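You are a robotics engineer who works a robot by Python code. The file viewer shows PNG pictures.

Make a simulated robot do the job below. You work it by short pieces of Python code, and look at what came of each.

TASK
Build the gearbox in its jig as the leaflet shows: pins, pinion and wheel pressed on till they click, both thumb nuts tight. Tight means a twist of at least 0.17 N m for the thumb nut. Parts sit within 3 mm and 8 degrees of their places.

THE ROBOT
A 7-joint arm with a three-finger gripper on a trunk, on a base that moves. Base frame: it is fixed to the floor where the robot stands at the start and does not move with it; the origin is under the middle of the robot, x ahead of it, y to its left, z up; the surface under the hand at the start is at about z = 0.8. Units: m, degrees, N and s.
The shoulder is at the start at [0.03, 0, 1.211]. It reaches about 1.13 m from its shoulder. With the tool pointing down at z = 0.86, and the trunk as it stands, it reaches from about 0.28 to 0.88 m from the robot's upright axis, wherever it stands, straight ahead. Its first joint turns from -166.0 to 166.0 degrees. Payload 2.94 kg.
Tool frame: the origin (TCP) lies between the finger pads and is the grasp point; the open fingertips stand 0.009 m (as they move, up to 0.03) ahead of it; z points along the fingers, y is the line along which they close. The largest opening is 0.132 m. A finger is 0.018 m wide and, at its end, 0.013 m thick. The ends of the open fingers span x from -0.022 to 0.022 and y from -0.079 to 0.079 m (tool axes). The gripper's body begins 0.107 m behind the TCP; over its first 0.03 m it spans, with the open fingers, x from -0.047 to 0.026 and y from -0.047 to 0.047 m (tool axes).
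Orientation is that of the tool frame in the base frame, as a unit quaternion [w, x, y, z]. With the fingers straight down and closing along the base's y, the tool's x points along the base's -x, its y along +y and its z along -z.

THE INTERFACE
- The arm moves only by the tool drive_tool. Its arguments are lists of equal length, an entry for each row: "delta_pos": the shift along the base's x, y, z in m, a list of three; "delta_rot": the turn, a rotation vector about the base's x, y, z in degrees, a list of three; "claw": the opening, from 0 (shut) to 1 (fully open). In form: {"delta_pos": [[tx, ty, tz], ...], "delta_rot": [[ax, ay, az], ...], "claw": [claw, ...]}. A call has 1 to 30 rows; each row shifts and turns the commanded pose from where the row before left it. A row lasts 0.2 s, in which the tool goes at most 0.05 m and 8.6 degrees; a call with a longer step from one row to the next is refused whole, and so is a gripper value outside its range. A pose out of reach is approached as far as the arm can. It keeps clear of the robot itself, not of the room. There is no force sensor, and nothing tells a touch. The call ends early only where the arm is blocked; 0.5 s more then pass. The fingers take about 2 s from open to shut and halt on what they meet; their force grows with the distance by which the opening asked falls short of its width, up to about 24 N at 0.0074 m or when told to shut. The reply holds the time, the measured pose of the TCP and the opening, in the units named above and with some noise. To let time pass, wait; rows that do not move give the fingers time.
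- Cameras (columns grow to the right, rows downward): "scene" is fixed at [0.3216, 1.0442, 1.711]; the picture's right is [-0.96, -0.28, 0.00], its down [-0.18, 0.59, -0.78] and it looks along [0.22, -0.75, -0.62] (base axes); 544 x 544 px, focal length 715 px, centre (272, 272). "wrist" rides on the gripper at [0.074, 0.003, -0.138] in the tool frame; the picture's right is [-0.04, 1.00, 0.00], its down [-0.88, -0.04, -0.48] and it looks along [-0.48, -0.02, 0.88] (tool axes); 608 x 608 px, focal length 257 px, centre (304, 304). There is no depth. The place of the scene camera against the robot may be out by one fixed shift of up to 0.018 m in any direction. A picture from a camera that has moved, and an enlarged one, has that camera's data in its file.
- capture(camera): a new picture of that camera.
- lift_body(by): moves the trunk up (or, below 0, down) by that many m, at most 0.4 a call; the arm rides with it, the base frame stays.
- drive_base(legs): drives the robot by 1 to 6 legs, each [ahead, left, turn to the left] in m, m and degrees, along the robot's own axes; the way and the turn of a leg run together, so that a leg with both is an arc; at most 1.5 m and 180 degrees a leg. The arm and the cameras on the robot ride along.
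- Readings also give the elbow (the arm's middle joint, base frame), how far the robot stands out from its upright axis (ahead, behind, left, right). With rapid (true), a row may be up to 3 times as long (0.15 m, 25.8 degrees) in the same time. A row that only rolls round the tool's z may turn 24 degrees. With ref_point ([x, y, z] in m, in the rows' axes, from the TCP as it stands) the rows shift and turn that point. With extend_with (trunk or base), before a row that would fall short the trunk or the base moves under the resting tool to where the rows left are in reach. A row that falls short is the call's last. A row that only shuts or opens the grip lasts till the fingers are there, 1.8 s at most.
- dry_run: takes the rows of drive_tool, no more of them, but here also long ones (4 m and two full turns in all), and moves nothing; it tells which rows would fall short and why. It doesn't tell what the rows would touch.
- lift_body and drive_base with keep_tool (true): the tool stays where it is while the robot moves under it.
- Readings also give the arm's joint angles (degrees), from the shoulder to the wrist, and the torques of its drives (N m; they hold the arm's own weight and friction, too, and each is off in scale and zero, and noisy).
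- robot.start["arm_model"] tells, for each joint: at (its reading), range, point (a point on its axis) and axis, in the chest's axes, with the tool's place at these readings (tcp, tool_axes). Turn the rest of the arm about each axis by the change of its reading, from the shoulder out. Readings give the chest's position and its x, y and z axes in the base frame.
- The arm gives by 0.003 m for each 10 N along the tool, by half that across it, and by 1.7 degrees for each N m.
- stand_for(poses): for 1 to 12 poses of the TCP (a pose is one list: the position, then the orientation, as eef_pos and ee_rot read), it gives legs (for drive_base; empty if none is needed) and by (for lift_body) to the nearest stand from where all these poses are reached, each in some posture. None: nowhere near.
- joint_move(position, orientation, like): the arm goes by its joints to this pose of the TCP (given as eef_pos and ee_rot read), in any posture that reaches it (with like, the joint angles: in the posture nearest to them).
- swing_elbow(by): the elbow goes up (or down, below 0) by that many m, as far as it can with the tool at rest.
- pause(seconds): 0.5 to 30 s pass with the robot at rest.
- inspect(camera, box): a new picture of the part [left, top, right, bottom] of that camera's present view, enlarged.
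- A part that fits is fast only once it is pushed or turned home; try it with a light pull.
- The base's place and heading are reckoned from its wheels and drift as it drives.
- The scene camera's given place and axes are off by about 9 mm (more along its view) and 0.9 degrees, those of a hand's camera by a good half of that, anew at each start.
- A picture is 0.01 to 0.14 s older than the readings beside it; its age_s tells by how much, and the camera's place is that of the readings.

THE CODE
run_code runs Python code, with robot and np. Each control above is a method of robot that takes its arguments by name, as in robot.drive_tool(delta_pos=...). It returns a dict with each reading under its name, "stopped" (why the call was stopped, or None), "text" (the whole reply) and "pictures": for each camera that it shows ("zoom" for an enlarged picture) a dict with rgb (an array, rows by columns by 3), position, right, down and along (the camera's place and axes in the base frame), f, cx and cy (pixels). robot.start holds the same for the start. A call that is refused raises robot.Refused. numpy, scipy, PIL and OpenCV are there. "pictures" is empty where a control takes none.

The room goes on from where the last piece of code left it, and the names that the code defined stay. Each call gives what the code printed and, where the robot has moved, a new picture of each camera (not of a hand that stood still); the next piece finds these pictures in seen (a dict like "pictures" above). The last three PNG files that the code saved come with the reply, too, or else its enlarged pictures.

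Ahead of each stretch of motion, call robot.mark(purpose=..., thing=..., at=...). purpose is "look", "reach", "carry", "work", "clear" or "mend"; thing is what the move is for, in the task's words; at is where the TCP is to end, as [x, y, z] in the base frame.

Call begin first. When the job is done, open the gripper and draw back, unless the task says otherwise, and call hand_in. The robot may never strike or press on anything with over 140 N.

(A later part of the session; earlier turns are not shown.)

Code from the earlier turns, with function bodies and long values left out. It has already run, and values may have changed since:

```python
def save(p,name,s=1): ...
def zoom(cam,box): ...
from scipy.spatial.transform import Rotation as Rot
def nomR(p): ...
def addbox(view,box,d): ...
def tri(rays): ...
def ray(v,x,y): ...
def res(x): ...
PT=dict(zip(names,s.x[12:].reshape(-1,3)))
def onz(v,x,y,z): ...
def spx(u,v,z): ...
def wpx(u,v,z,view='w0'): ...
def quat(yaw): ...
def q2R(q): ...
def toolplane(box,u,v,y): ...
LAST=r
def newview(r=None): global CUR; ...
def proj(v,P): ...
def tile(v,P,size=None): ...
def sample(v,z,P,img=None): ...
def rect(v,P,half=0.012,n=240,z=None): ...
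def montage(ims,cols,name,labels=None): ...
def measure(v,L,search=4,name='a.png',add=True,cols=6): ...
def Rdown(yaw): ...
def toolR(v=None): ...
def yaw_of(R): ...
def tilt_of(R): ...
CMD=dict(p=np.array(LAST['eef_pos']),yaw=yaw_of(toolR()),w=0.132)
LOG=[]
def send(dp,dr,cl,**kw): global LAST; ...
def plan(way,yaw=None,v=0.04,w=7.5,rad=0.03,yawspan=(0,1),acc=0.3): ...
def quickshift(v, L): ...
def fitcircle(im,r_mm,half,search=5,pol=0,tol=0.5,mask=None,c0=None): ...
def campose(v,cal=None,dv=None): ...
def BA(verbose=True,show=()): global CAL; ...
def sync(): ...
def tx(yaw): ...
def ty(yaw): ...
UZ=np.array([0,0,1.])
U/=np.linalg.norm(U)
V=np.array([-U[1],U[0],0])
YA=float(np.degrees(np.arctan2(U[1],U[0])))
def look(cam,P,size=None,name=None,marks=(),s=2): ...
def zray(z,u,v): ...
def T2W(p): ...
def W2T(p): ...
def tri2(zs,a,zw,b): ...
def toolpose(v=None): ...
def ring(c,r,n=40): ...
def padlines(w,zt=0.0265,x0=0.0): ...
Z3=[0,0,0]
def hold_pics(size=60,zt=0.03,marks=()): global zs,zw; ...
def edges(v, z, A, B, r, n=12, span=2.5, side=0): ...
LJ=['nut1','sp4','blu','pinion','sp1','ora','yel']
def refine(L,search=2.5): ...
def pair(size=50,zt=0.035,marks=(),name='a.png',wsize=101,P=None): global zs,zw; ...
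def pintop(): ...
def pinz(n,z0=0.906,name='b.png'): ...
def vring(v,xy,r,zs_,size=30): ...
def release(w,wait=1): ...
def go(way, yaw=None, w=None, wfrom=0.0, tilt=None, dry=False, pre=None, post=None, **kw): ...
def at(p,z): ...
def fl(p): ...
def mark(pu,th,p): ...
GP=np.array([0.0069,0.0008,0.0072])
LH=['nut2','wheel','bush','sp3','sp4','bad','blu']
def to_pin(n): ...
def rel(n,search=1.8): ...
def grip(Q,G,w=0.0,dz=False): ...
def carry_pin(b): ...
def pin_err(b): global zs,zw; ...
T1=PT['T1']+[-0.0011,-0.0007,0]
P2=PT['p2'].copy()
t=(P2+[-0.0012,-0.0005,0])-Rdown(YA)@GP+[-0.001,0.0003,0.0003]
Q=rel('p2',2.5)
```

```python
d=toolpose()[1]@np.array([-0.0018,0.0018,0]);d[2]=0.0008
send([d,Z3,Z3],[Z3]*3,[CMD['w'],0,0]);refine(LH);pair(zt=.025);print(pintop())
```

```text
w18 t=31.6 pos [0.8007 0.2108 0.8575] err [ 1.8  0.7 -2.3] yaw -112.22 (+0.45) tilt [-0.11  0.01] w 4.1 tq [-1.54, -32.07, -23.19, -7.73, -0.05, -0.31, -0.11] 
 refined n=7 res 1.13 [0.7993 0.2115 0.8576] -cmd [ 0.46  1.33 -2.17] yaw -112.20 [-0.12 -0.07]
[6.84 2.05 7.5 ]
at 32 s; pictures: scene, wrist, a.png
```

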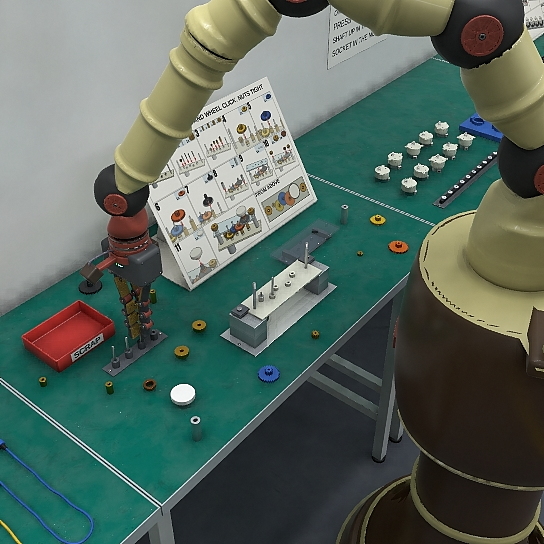

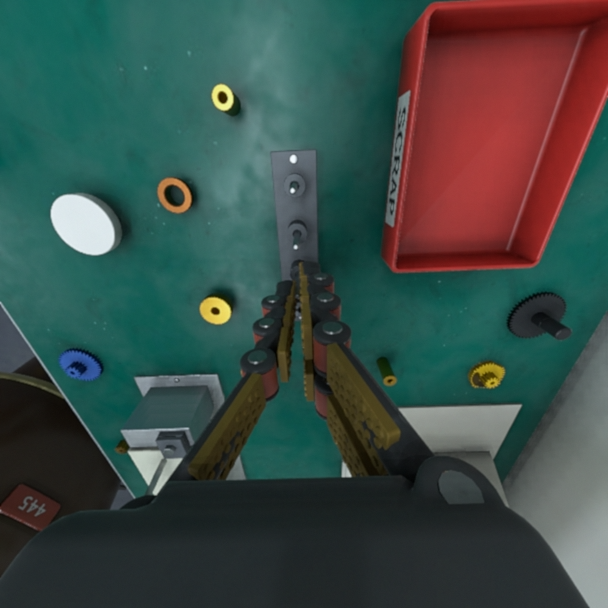

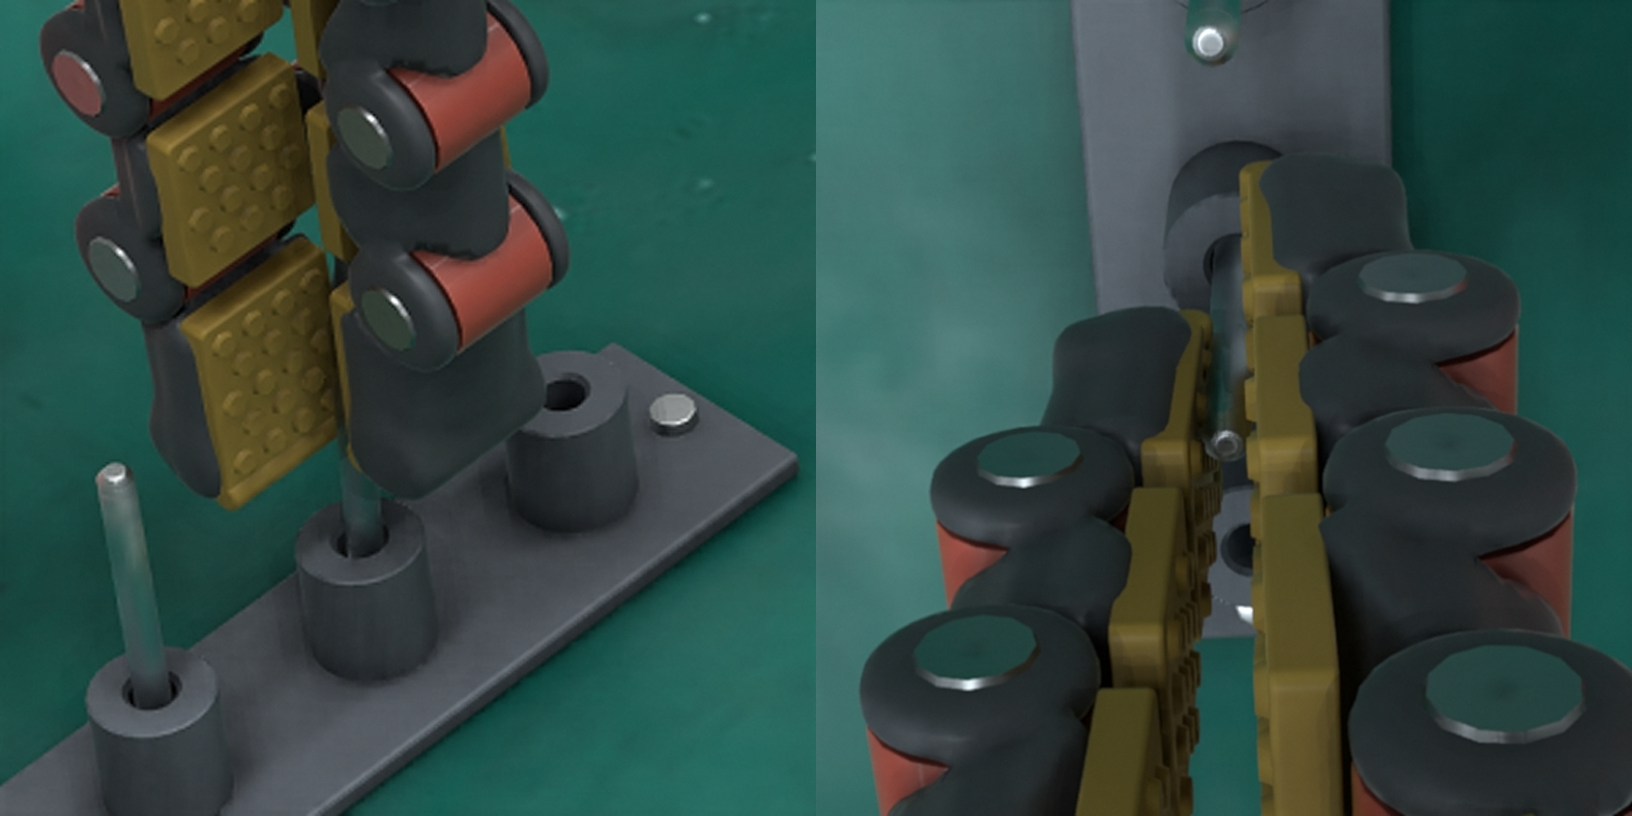

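```python
mark('carry','pin',at(PT['B2']-Rdown(YA)@[GP[0],GP[1],0],0.914))
sx=-tx(YA)*0.04
send([(UZ+sx)*h for h in (.003,.005,.006,.007)]+[UZ*.007],[Z3]*5,[0]*5);refine(LH);pair(zt=.035)
```

```text
w19 t=33.1 pos [0.7994 0.212  0.8886] err [0.8 2.7 0.8] yaw -112.27 (+0.40) tilt [-0.07 -0.1 ] w 4.1 tq [-0.52, -31.2, -23.61, -8.3, -0.02, -0.16, -0.22] 
 refined n=7 res 0.81 [0.7986 0.2112 0.8869] -cmd [ 0.05  1.9  -0.87] yaw -112.20 [-0.12 -0.11]
at 33 s; pictures: scene, wrist, a.png
```

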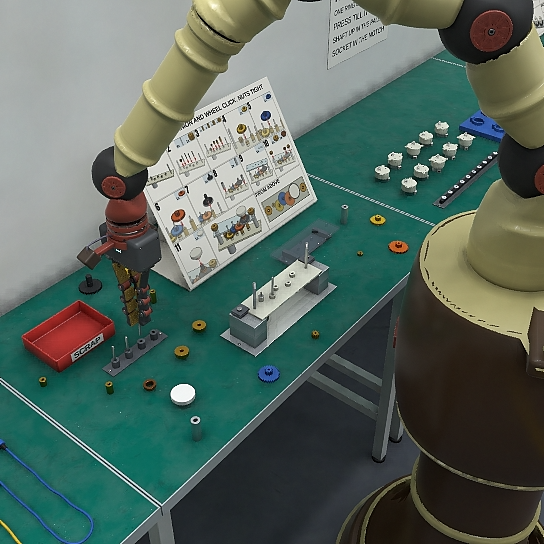

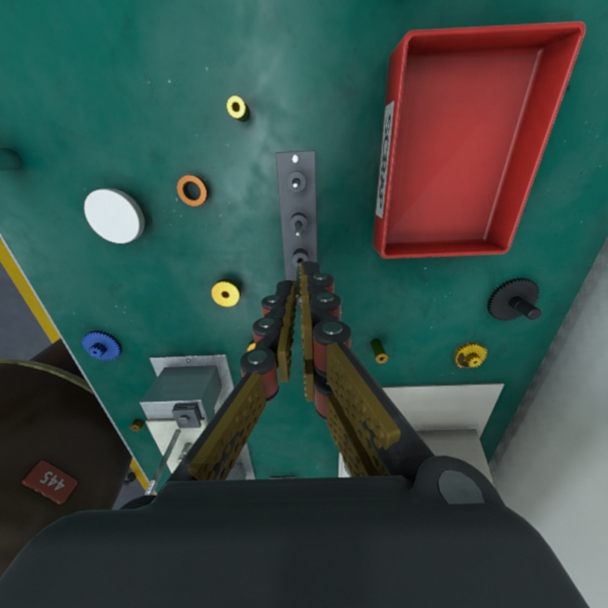

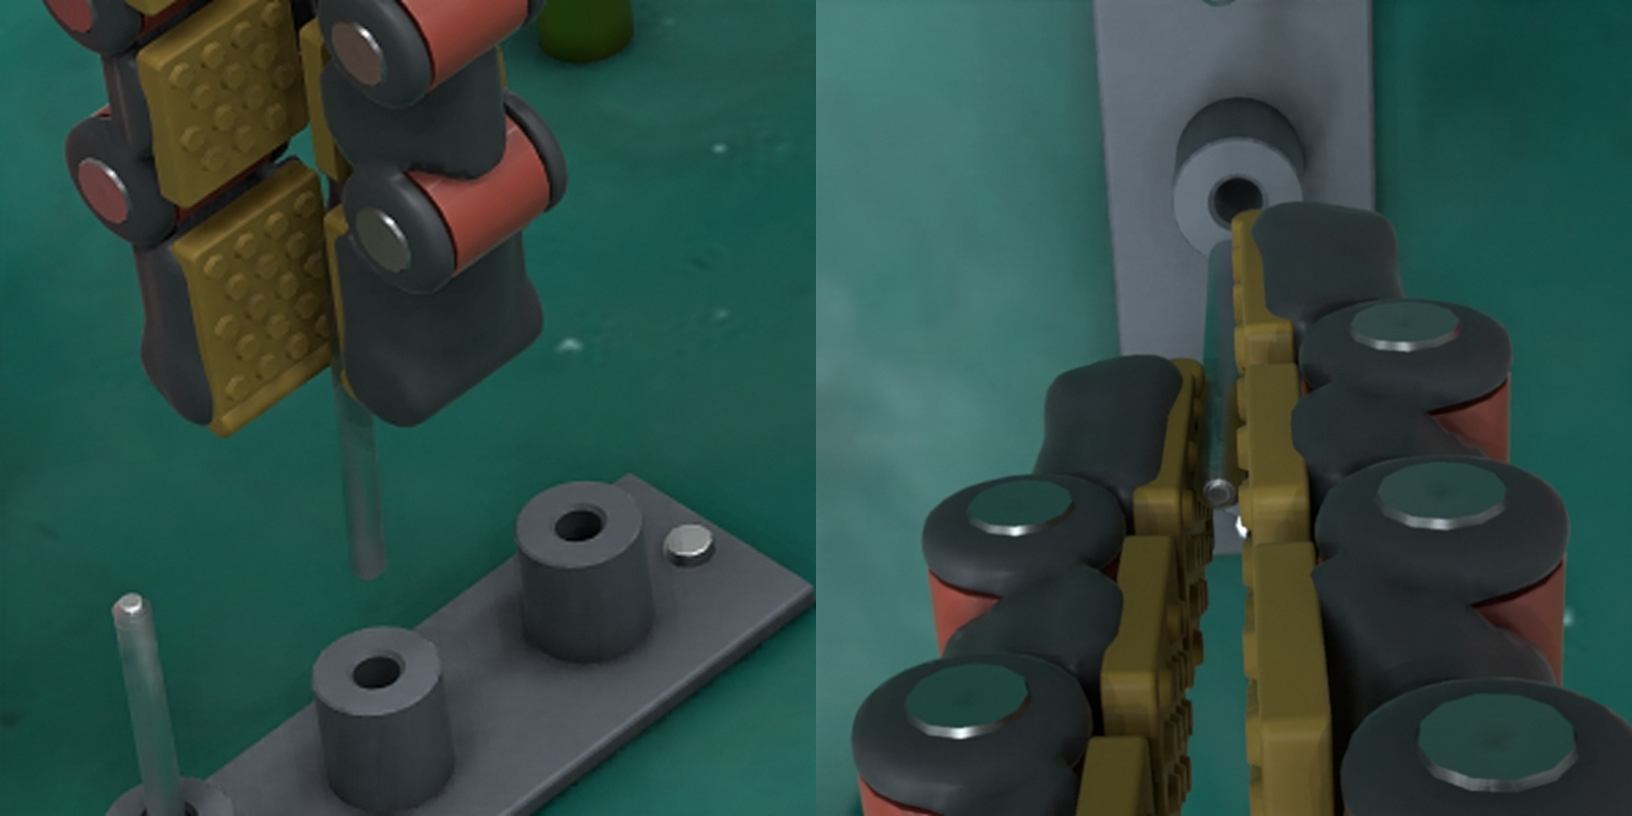

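```python
def pin_axis(x0=0.0069,x1=0.0069):
    zs=tile('S',T2W([0,0,.045]),60)
    A=T2W([x0,0.00087,.033]);B=T2W([x1,0.00087,.050])
    s0,s1,e=edges('S',zs,A,B,2.0,n=16);k=e@toolpose()[1][:,0]
    xa,xb=x0+s0*1e-3/k,x1+s1*1e-3/k;print('pin x at z=33: %.2f, z=50: %.2f'%(xa*1e3,xb*1e3));return xa,xb
xa,xb=pin_axis(.0075,.0085)
pair(zt=.035,marks=[ring(T2W([x,.00087,z]),r) for x,z,r in[(xa,.033,.002),(xb,.05,.002),(xb+(xb-xa)*3.8/17,.0538,.001),(.0064,.0061,.001)]])
```

```text
pin x at z=33: 6.98, z=50: 7.92
at 33 s; pictures: a.png
```

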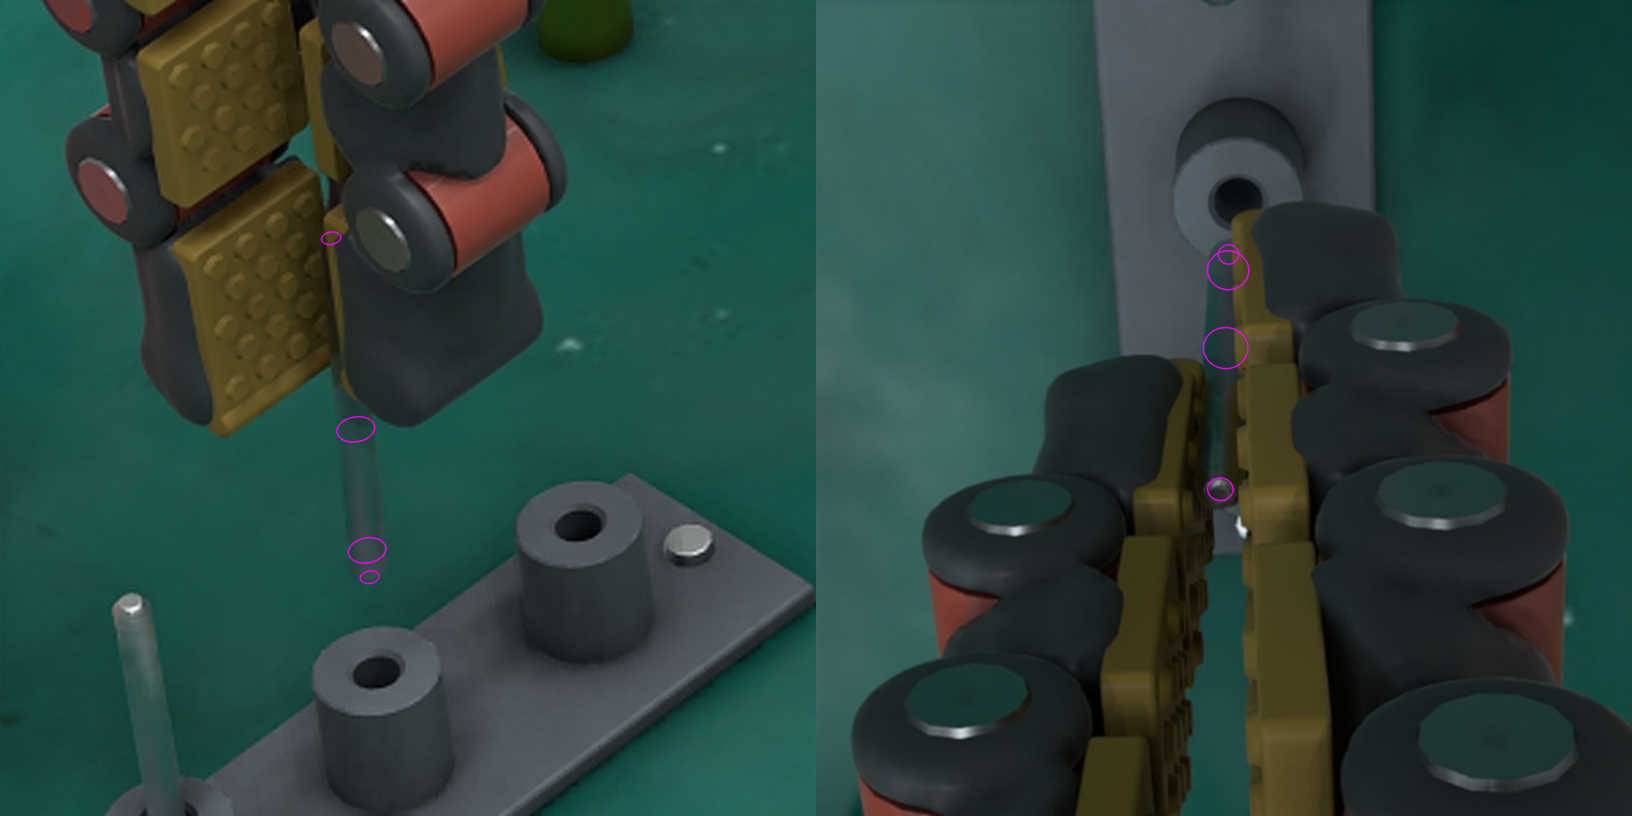

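```python
TL=-2.5*ty(YA)
Rt=Rot.from_rotvec(np.radians(TL)).as_matrix()@Rdown(YA)
tipT=np.array([0.0083,0.00087,0.0538])
t=PT['B2']+0.007*UZ-Rt@tipT
sync()
go([at(CMD['p'],0.925),at(t+0.05*V-0.005*U,0.972),at(t,0.968),t],rad=0.035,tilt=TL,yaw=YA)
refine(LJ[:-1])
xa,xb=pin_axis(.0073,.0081)
def tip_to(b,xa,xb,zt):
    tipT=np.array([xb+(xb-xa)*(zt-.05)/.017,.00087,zt]);tip=T2W(tipT);d=PT[b]-tip;print('to hole',d*1e3)
    pair(zt=.045,marks=[ring(T2W([xa,.00087,.033]),.002),ring(tip+.0015*UZ,.002),ring(tip,.001),ring(PT[b],.0032)]);return d
D=tip_to('B2',xa,xb,.0538)
```

```text
w20 t=36.5 pos [0.5997 0.0499 0.926 ] err [ 0.9 -3.3 -1.1] yaw -112.56 (-0.20) tilt [-2.04  0.96] w 4.1 tq [-1.67, -18.52, -18.39, -5.55, -0.16, -0.25, -0.12] 
 refined n=6 res 1.10 [0.5989 0.0503 0.9271] -cmd [ 0.09 -2.94 -0.  ] yaw -112.43 [-2.04  0.88]
pin x at z=33: 7.26, z=50: 8.22
to hole [-0.2199  2.5671 -7.0231]
at 37 s; pictures: scene, wrist, a.png
```

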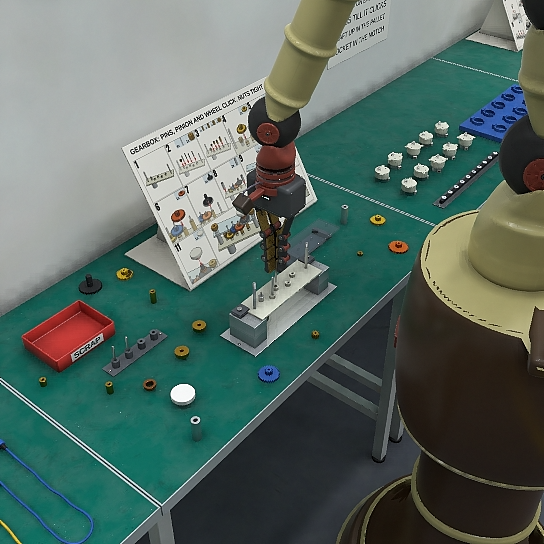

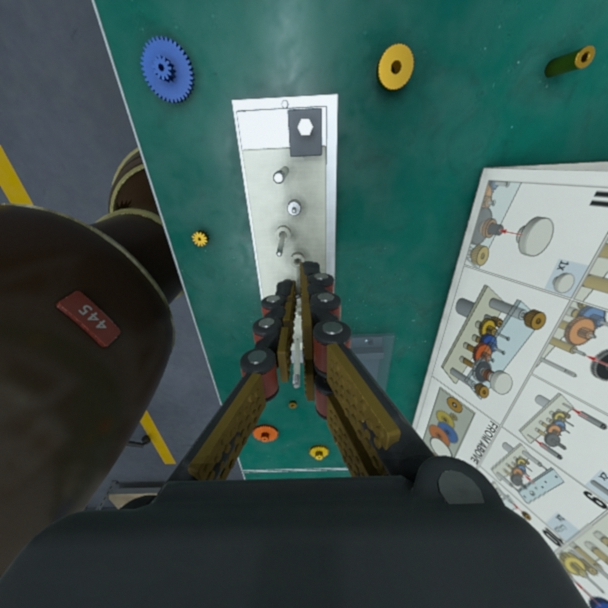

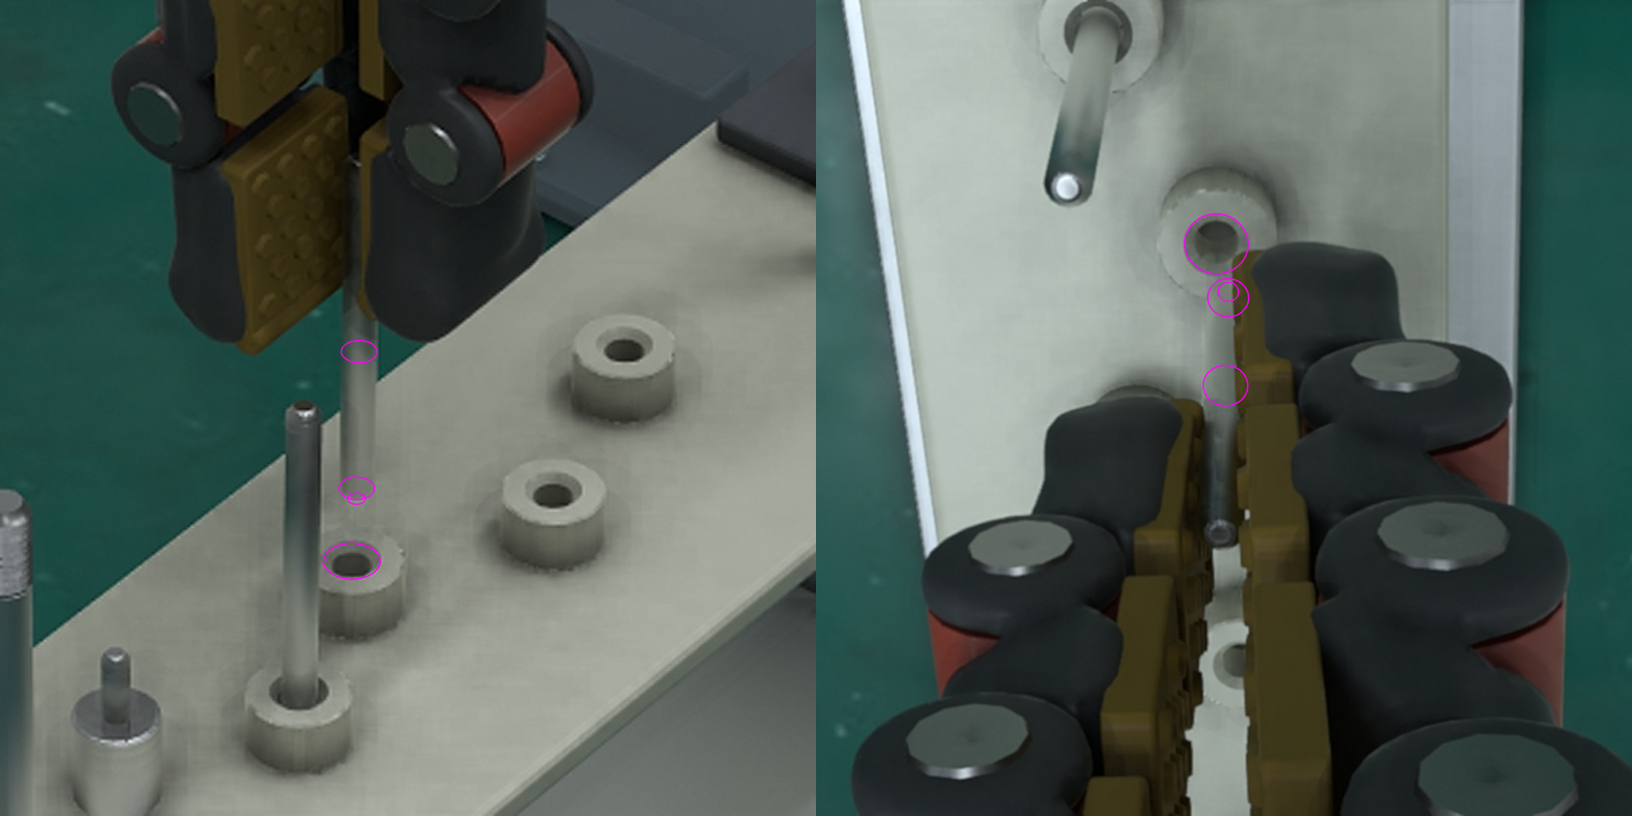

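```python
def press_pin(b,D,ztop,over=0.006):
    sync();z1=0.9068+ztop-over;mark('work','pin',at(CMD['p']+D,0.9068+ztop))
    gap=-D[2];d=at(D,0)
    rows=[d*.7-.001*UZ,d*.3-.002*UZ,-(gap-.003)*UZ];rem=CMD['p'][2]-gap-z1;n=int(np.ceil(rem/.003))
    rows+=[-rem/n*UZ]*n
    send(rows,[Z3]*len(rows),[0]*len(rows));refine(LJ[:-1]);pinz(b,0.9068);pair()
press_pin('B2',D,.0061)
```

```text
w21 t=38.3 pos [0.6012 0.0546 0.9126] err [2.5 1.7 5.7] yaw -112.39 (+0.04) tilt [-1.86  1.03] w 4.1 tq [-0.64, -13.85, -14.37, -3.91, -0.56, -1.13, 0.19] 
 refined n=5 res 0.38 [0.6002 0.0549 0.9121] -cmd [1.46 2.   5.23] yaw -112.40 [-1.98  1.02]
at 38 s; pictures: scene, wrist, b.png, a.png
```

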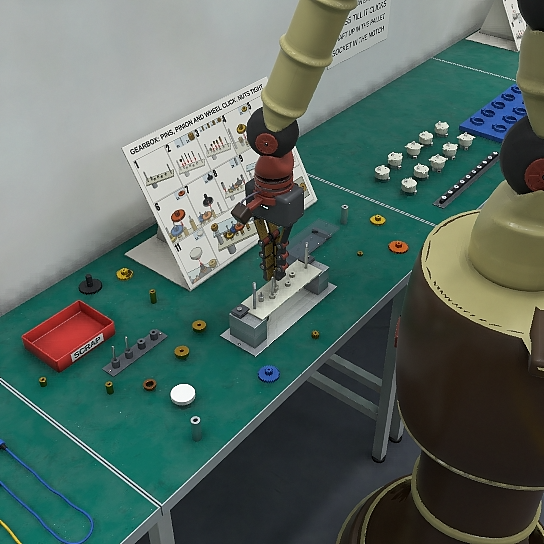

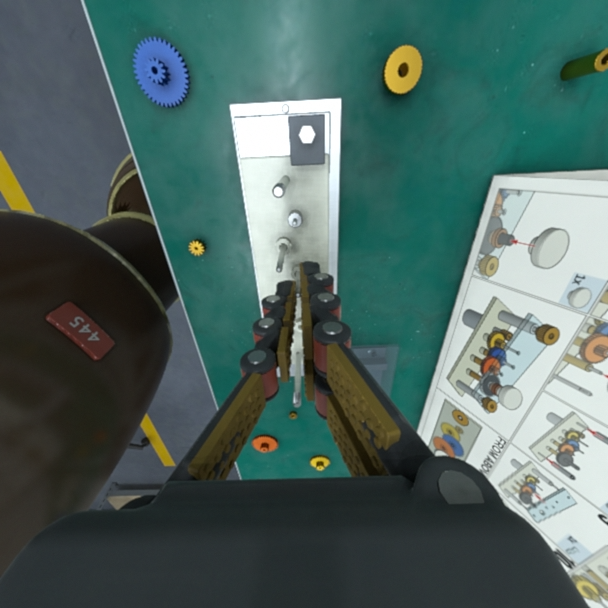

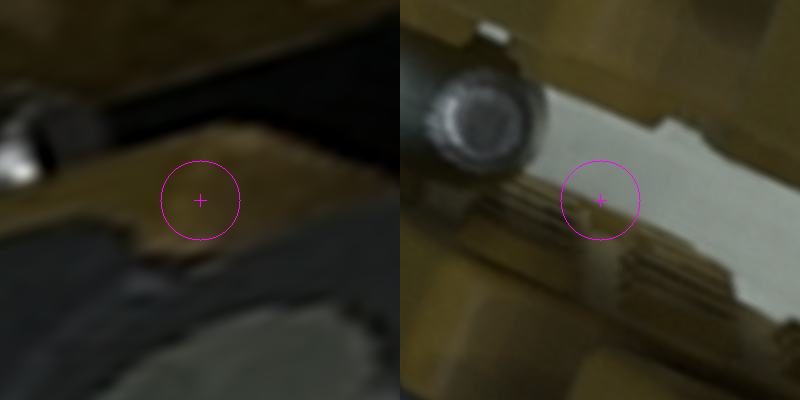

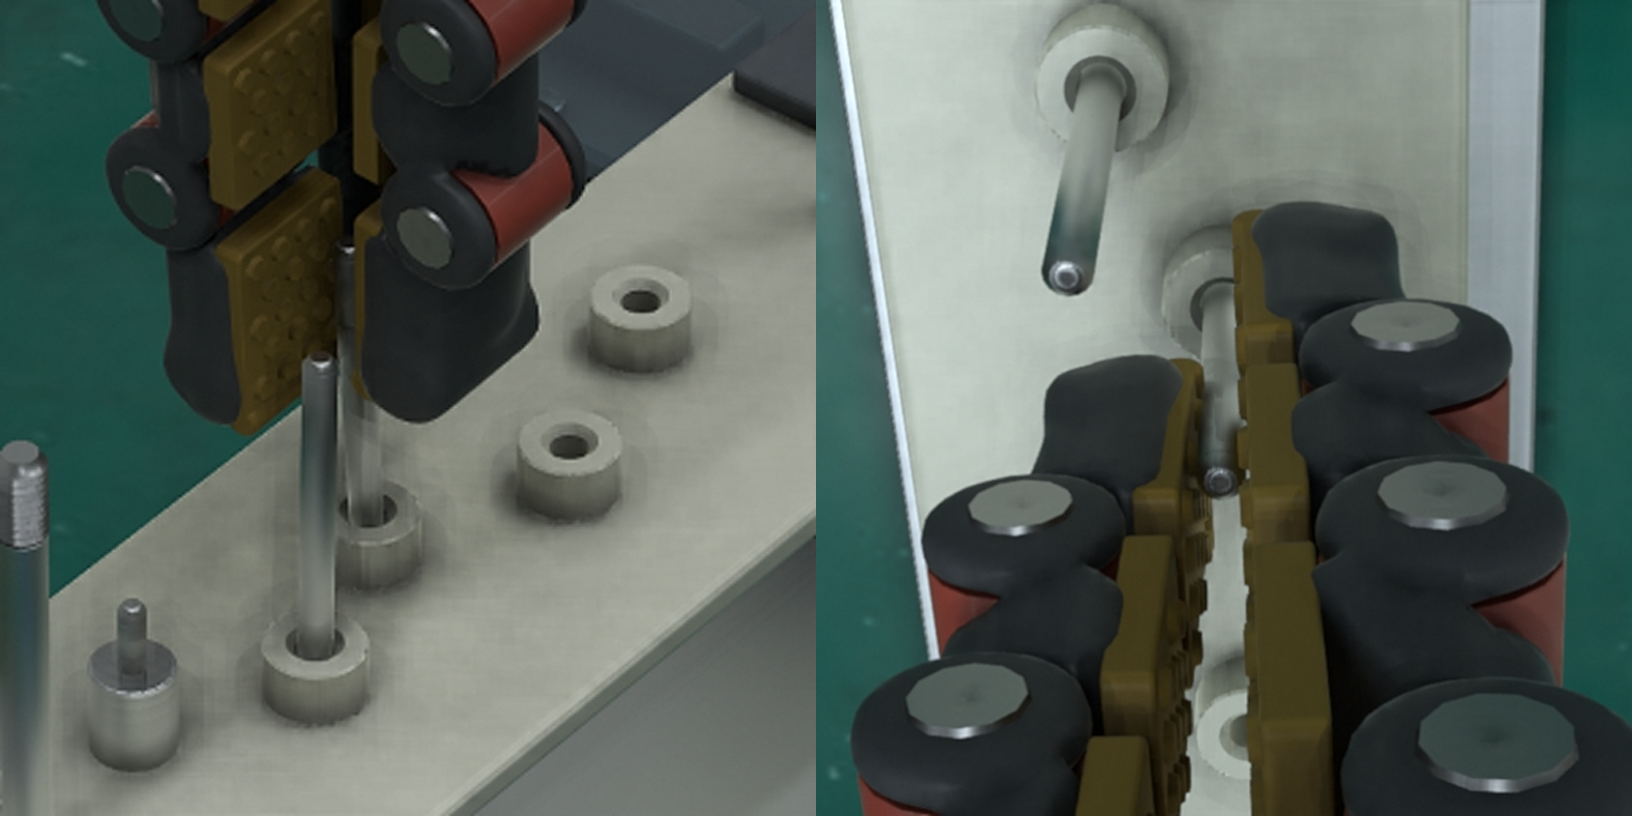

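```python
send([[-0.0003,-0.0012,0.0],[-0.0002,-0.001,0.0035]],[Z3]*2,[0]*2);refine(LJ[:-1]);pinz('B2',0.9068);pair()
```

```text
w22 t=39.1 pos [0.6004 0.0529 0.9112] err [2.2 2.2 0.8] yaw -112.44 (-0.00) tilt [-1.72  0.79] w 4.1 tq [0.4, -18.05, -17.04, -4.85, -0.54, -0.51, -0.08] 
 refined n=5 res 0.60 [0.5998 0.0539 0.912 ] -cmd [1.57 3.29 1.56] yaw -112.44 [-1.72  0.9 ]
at 39 s; pictures: scene, wrist, b.png, a.png
```

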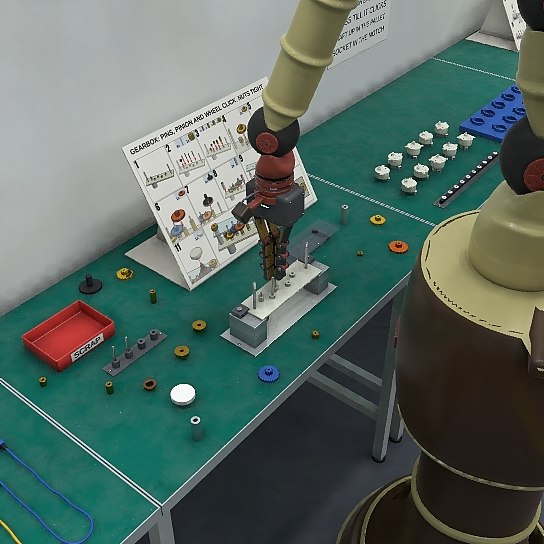

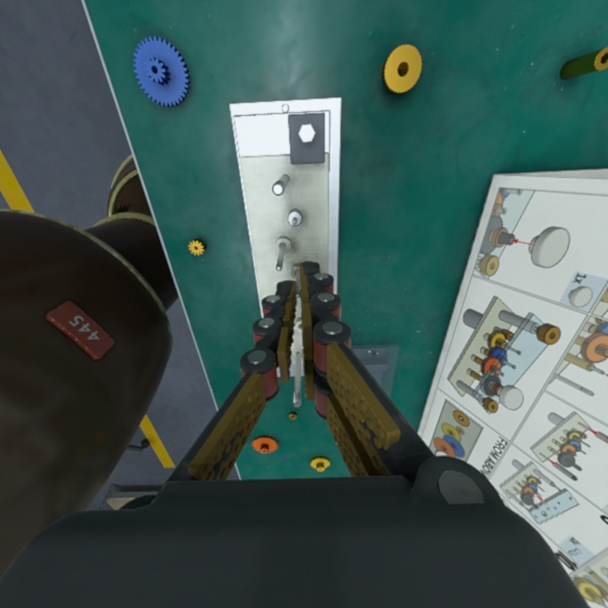

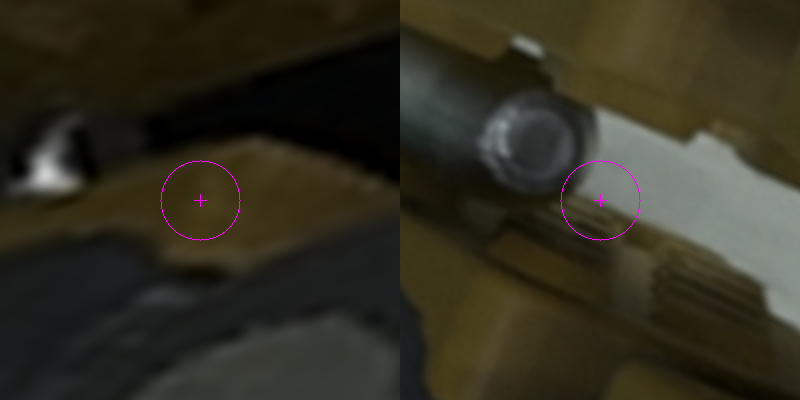

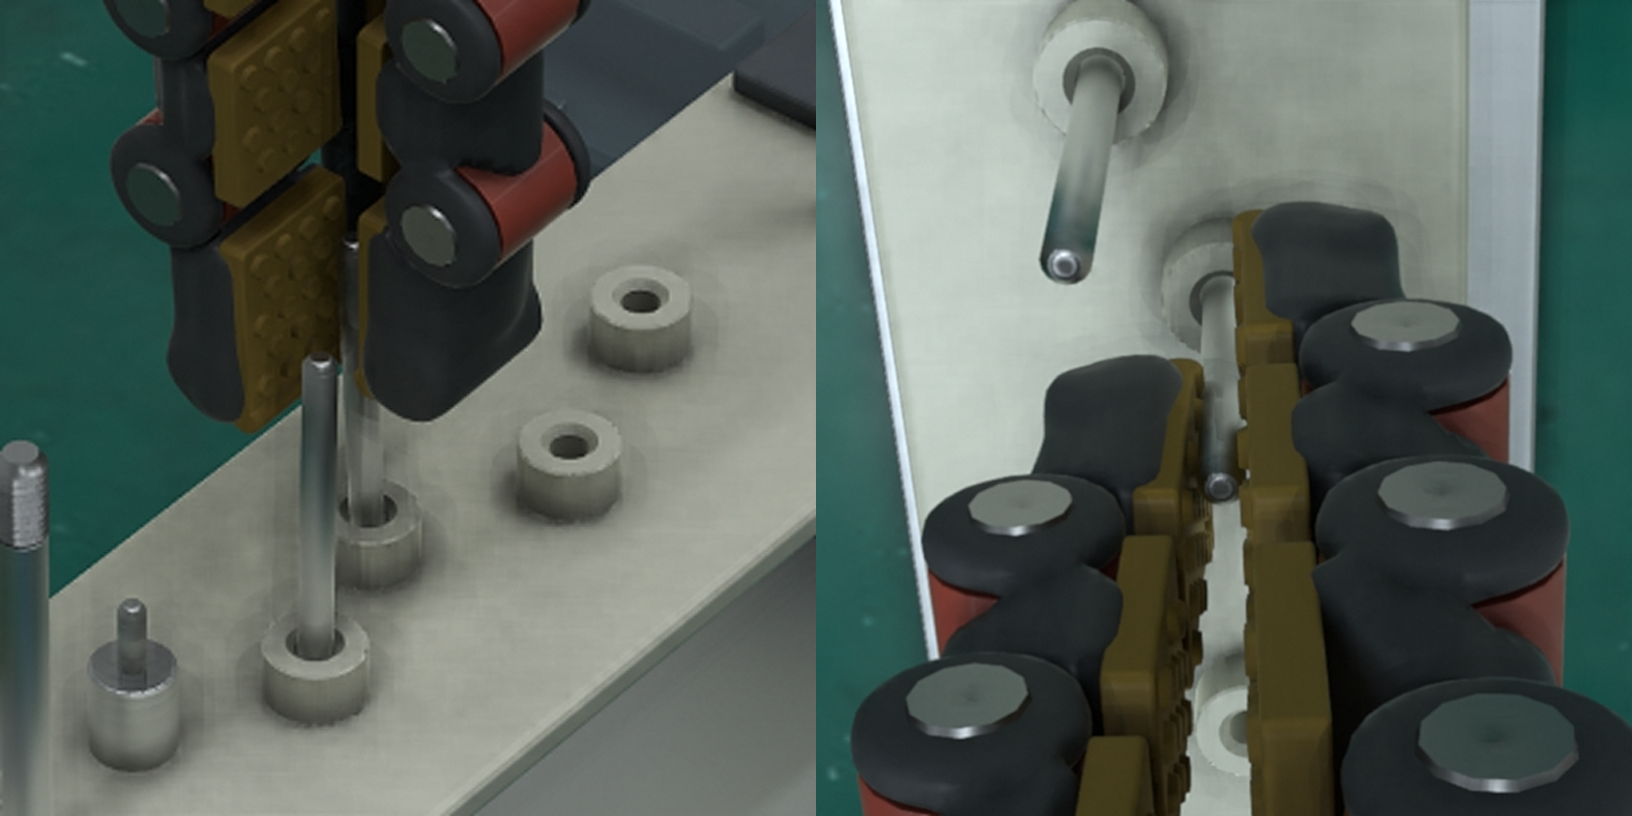

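```python
send([[-0.0006,-0.001,0.0],[-0.0006,-0.0008,0.0]],[Z3]*2,[0]*2);refine(LJ[:-1]);pinz('B2',0.9068);pair()
```

```text
w23 t=39.6 pos [0.6004 0.0526 0.9113] err [3.4 3.7 0.9] yaw -112.47 (-0.04) tilt [-1.79  0.81] w 4.1 tq [-0.06, -18.34, -17.21, -4.15, -0.46, -0.25, -0.07] 
 refined n=5 res 0.45 [0.5988 0.0524 0.912 ] -cmd [1.78 3.5  1.56] yaw -112.43 [-1.79  0.81]
at 40 s; pictures: scene, wrist, b.png, a.png
```

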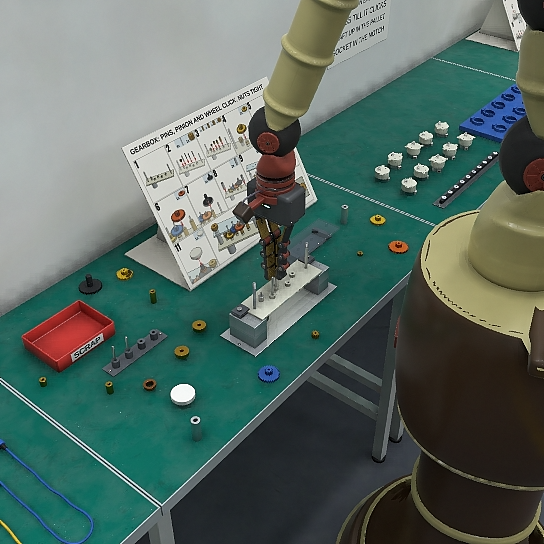

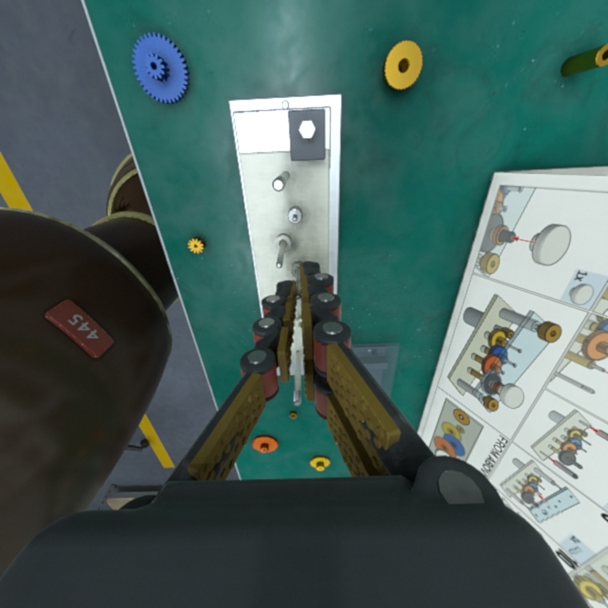

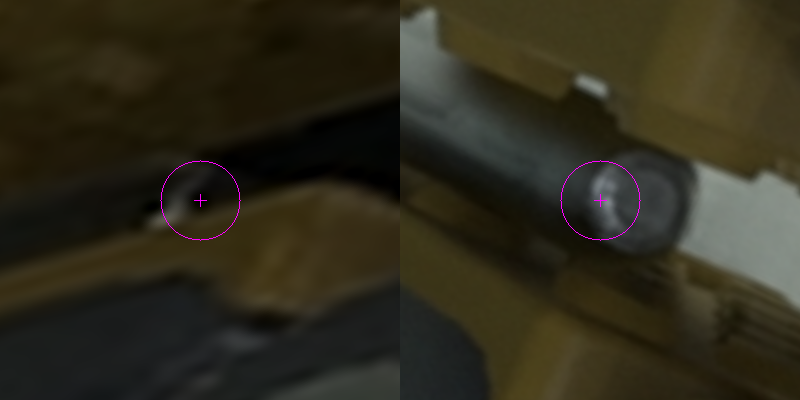

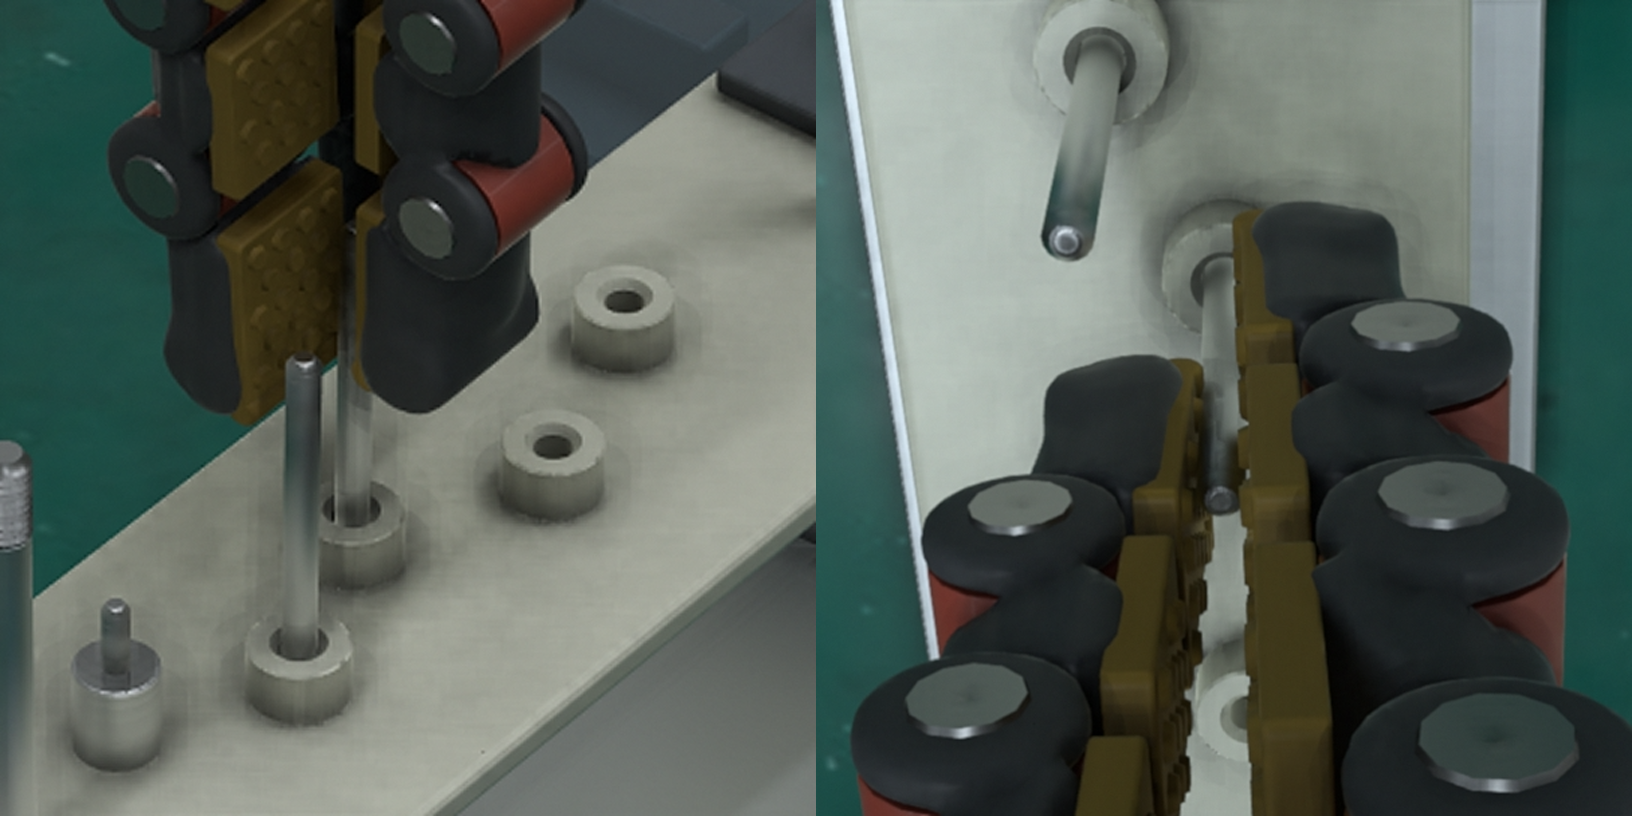

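```python
send([[0.0004,0.0011,0.002],[0.0002,0.0003,0.0026]],[Z3]*2,[0]*2);refine(LJ[:-1]);pinz('B2',0.9068);pair()
```

```text
w24 t=40.3 pos [0.5988 0.0516 0.9138] err [ 1.2  1.3 -1.2] yaw -112.44 (-0.01) tilt [-1.93  1.02] w 4.1 tq [-0.6, -22.89, -21.77, -6.16, -0.36, -0.24, -0.09] 
 refined n=5 res 0.55 [0.5987 0.052  0.9127] -cmd [ 1.15  1.76 -2.33] yaw -112.41 [-1.97  1.05]
at 40 s; pictures: scene, wrist, b.png, a.png
```

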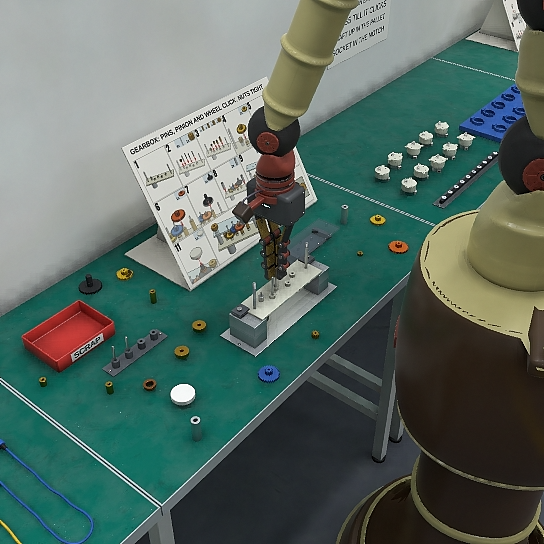

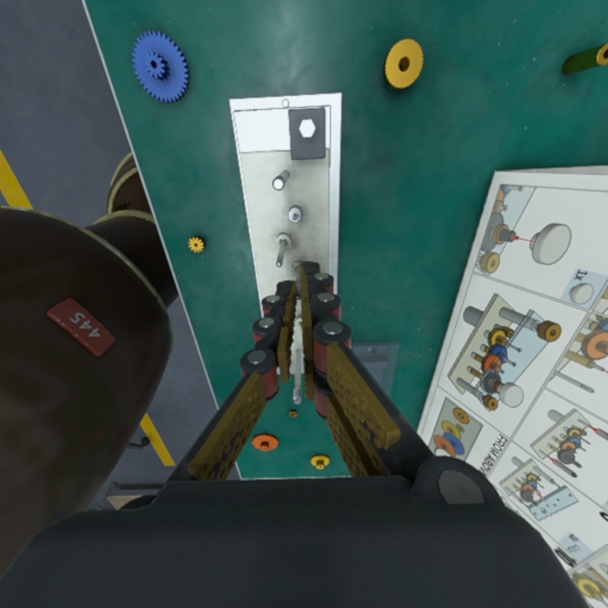

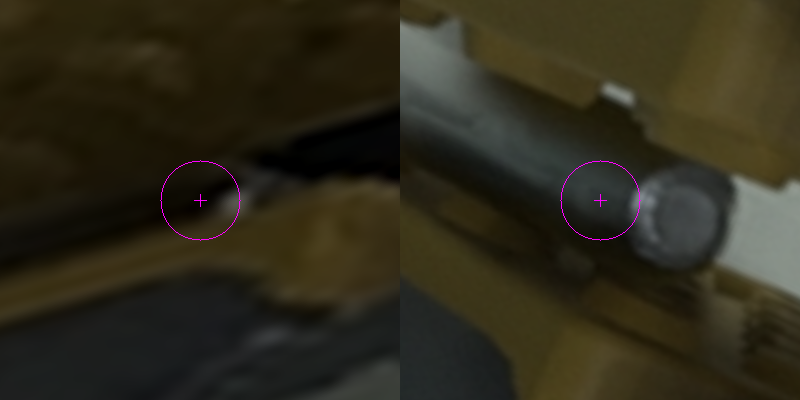

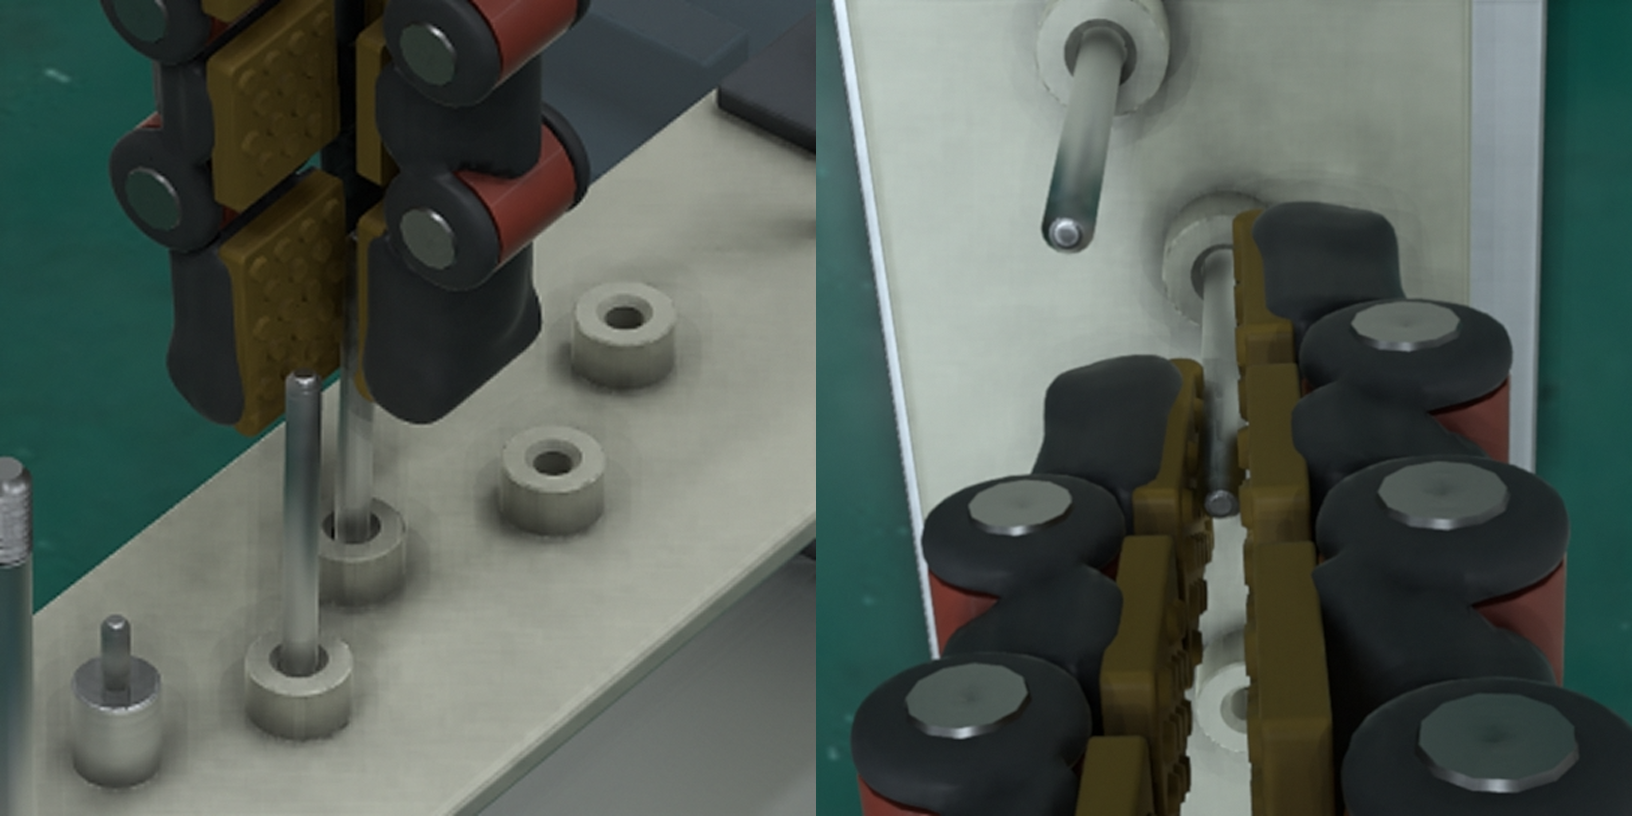

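```python
AM=robot.start['arm_model']
def jac(r):
    q=np.radians(np.array(r['joint angles'])-AM['at']);C=np.array(r['chest axes']).T
    Racc=np.eye(3);tacc=np.zeros(3);ax=[];pt=[]
    for a,p,dq in zip(np.array(AM['axis']),np.array(AM['point']),q):
        a=Racc@a/np.linalg.norm(a);p=Racc@p+tacc;ax.append(a);pt.append(p)
        Q=Rot.from_rotvec(a*dq).as_matrix();Racc=Q@Racc;tacc=Q@(tacc-p)+p
    tcp=Racc@np.array(AM['tcp'])+tacc
    return np.array([np.r_[C@np.cross(a,tcp-p),C@a] for a,p in zip(ax,pt)])
def force(r,r0,off=(0,0,-0.02)):
    J=jac(r);dt=np.array(r['joint torques'])-np.array(r0['joint torques'])
    A=J[:,:3]+np.array([np.cross(j[3:],off) for j in J]);w=1/np.array([.5,.7,.6,.4,.15,.15,.1])
    F=np.linalg.lstsq(-A*w[:,None],dt*w,rcond=None)[0];return F.round(1)
LG={l[0]:l[3] for l in LOG}
for v in ['w7','w8','w9','w10','w11','w15','w16']: print(v,force(LG[v],LG['w6']))
for v in ['w21','w22','w23','w24']: print(v,force(LG[v],LG['w20']))
send([[0.0005,0.0012,0.0012]],[Z3],[0]);refine(LJ[:-1]);pinz('B2',0.9068);print(force(LAST,LG['w20']))
```

```text
w7 [-0.3 -1.2  6.2]
w8 [-0.   2.1  6.8]
w9 [-0.9  0.9 13.8]
w10 [-1.3  0.1 14.7]
w11 [ 2.  -0.2 -5.3]
w15 [ 0.3  0.8 15.1]
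w16 [ 0.8  0.2 21.2]
w21 [-2.5  3.2 15.2]
w22 [-0.5  4.5  4.1]
w23 [0.5 3.4 2.6]
w24 [ 0.5  2.  -9.1]
w25 t=40.7 pos [0.5998 0.0517 0.9146] err [ 1.7  0.2 -1.6] yaw -112.49 (-0.06) tilt [-2.13  0.93] w 4.1 tq [-1.41, -22.67, -21.58, -6.62, -0.1, -0.07, -0.11] 
 refined n=5 res 0.25 [0.5986 0.0522 0.9139] -cmd [ 0.52  0.74 -2.26] yaw -112.51 [-2.15  0.98]
[ 0.7 -0.1 -9.9]
at 41 s; pictures: scene, wrist, b.png
```

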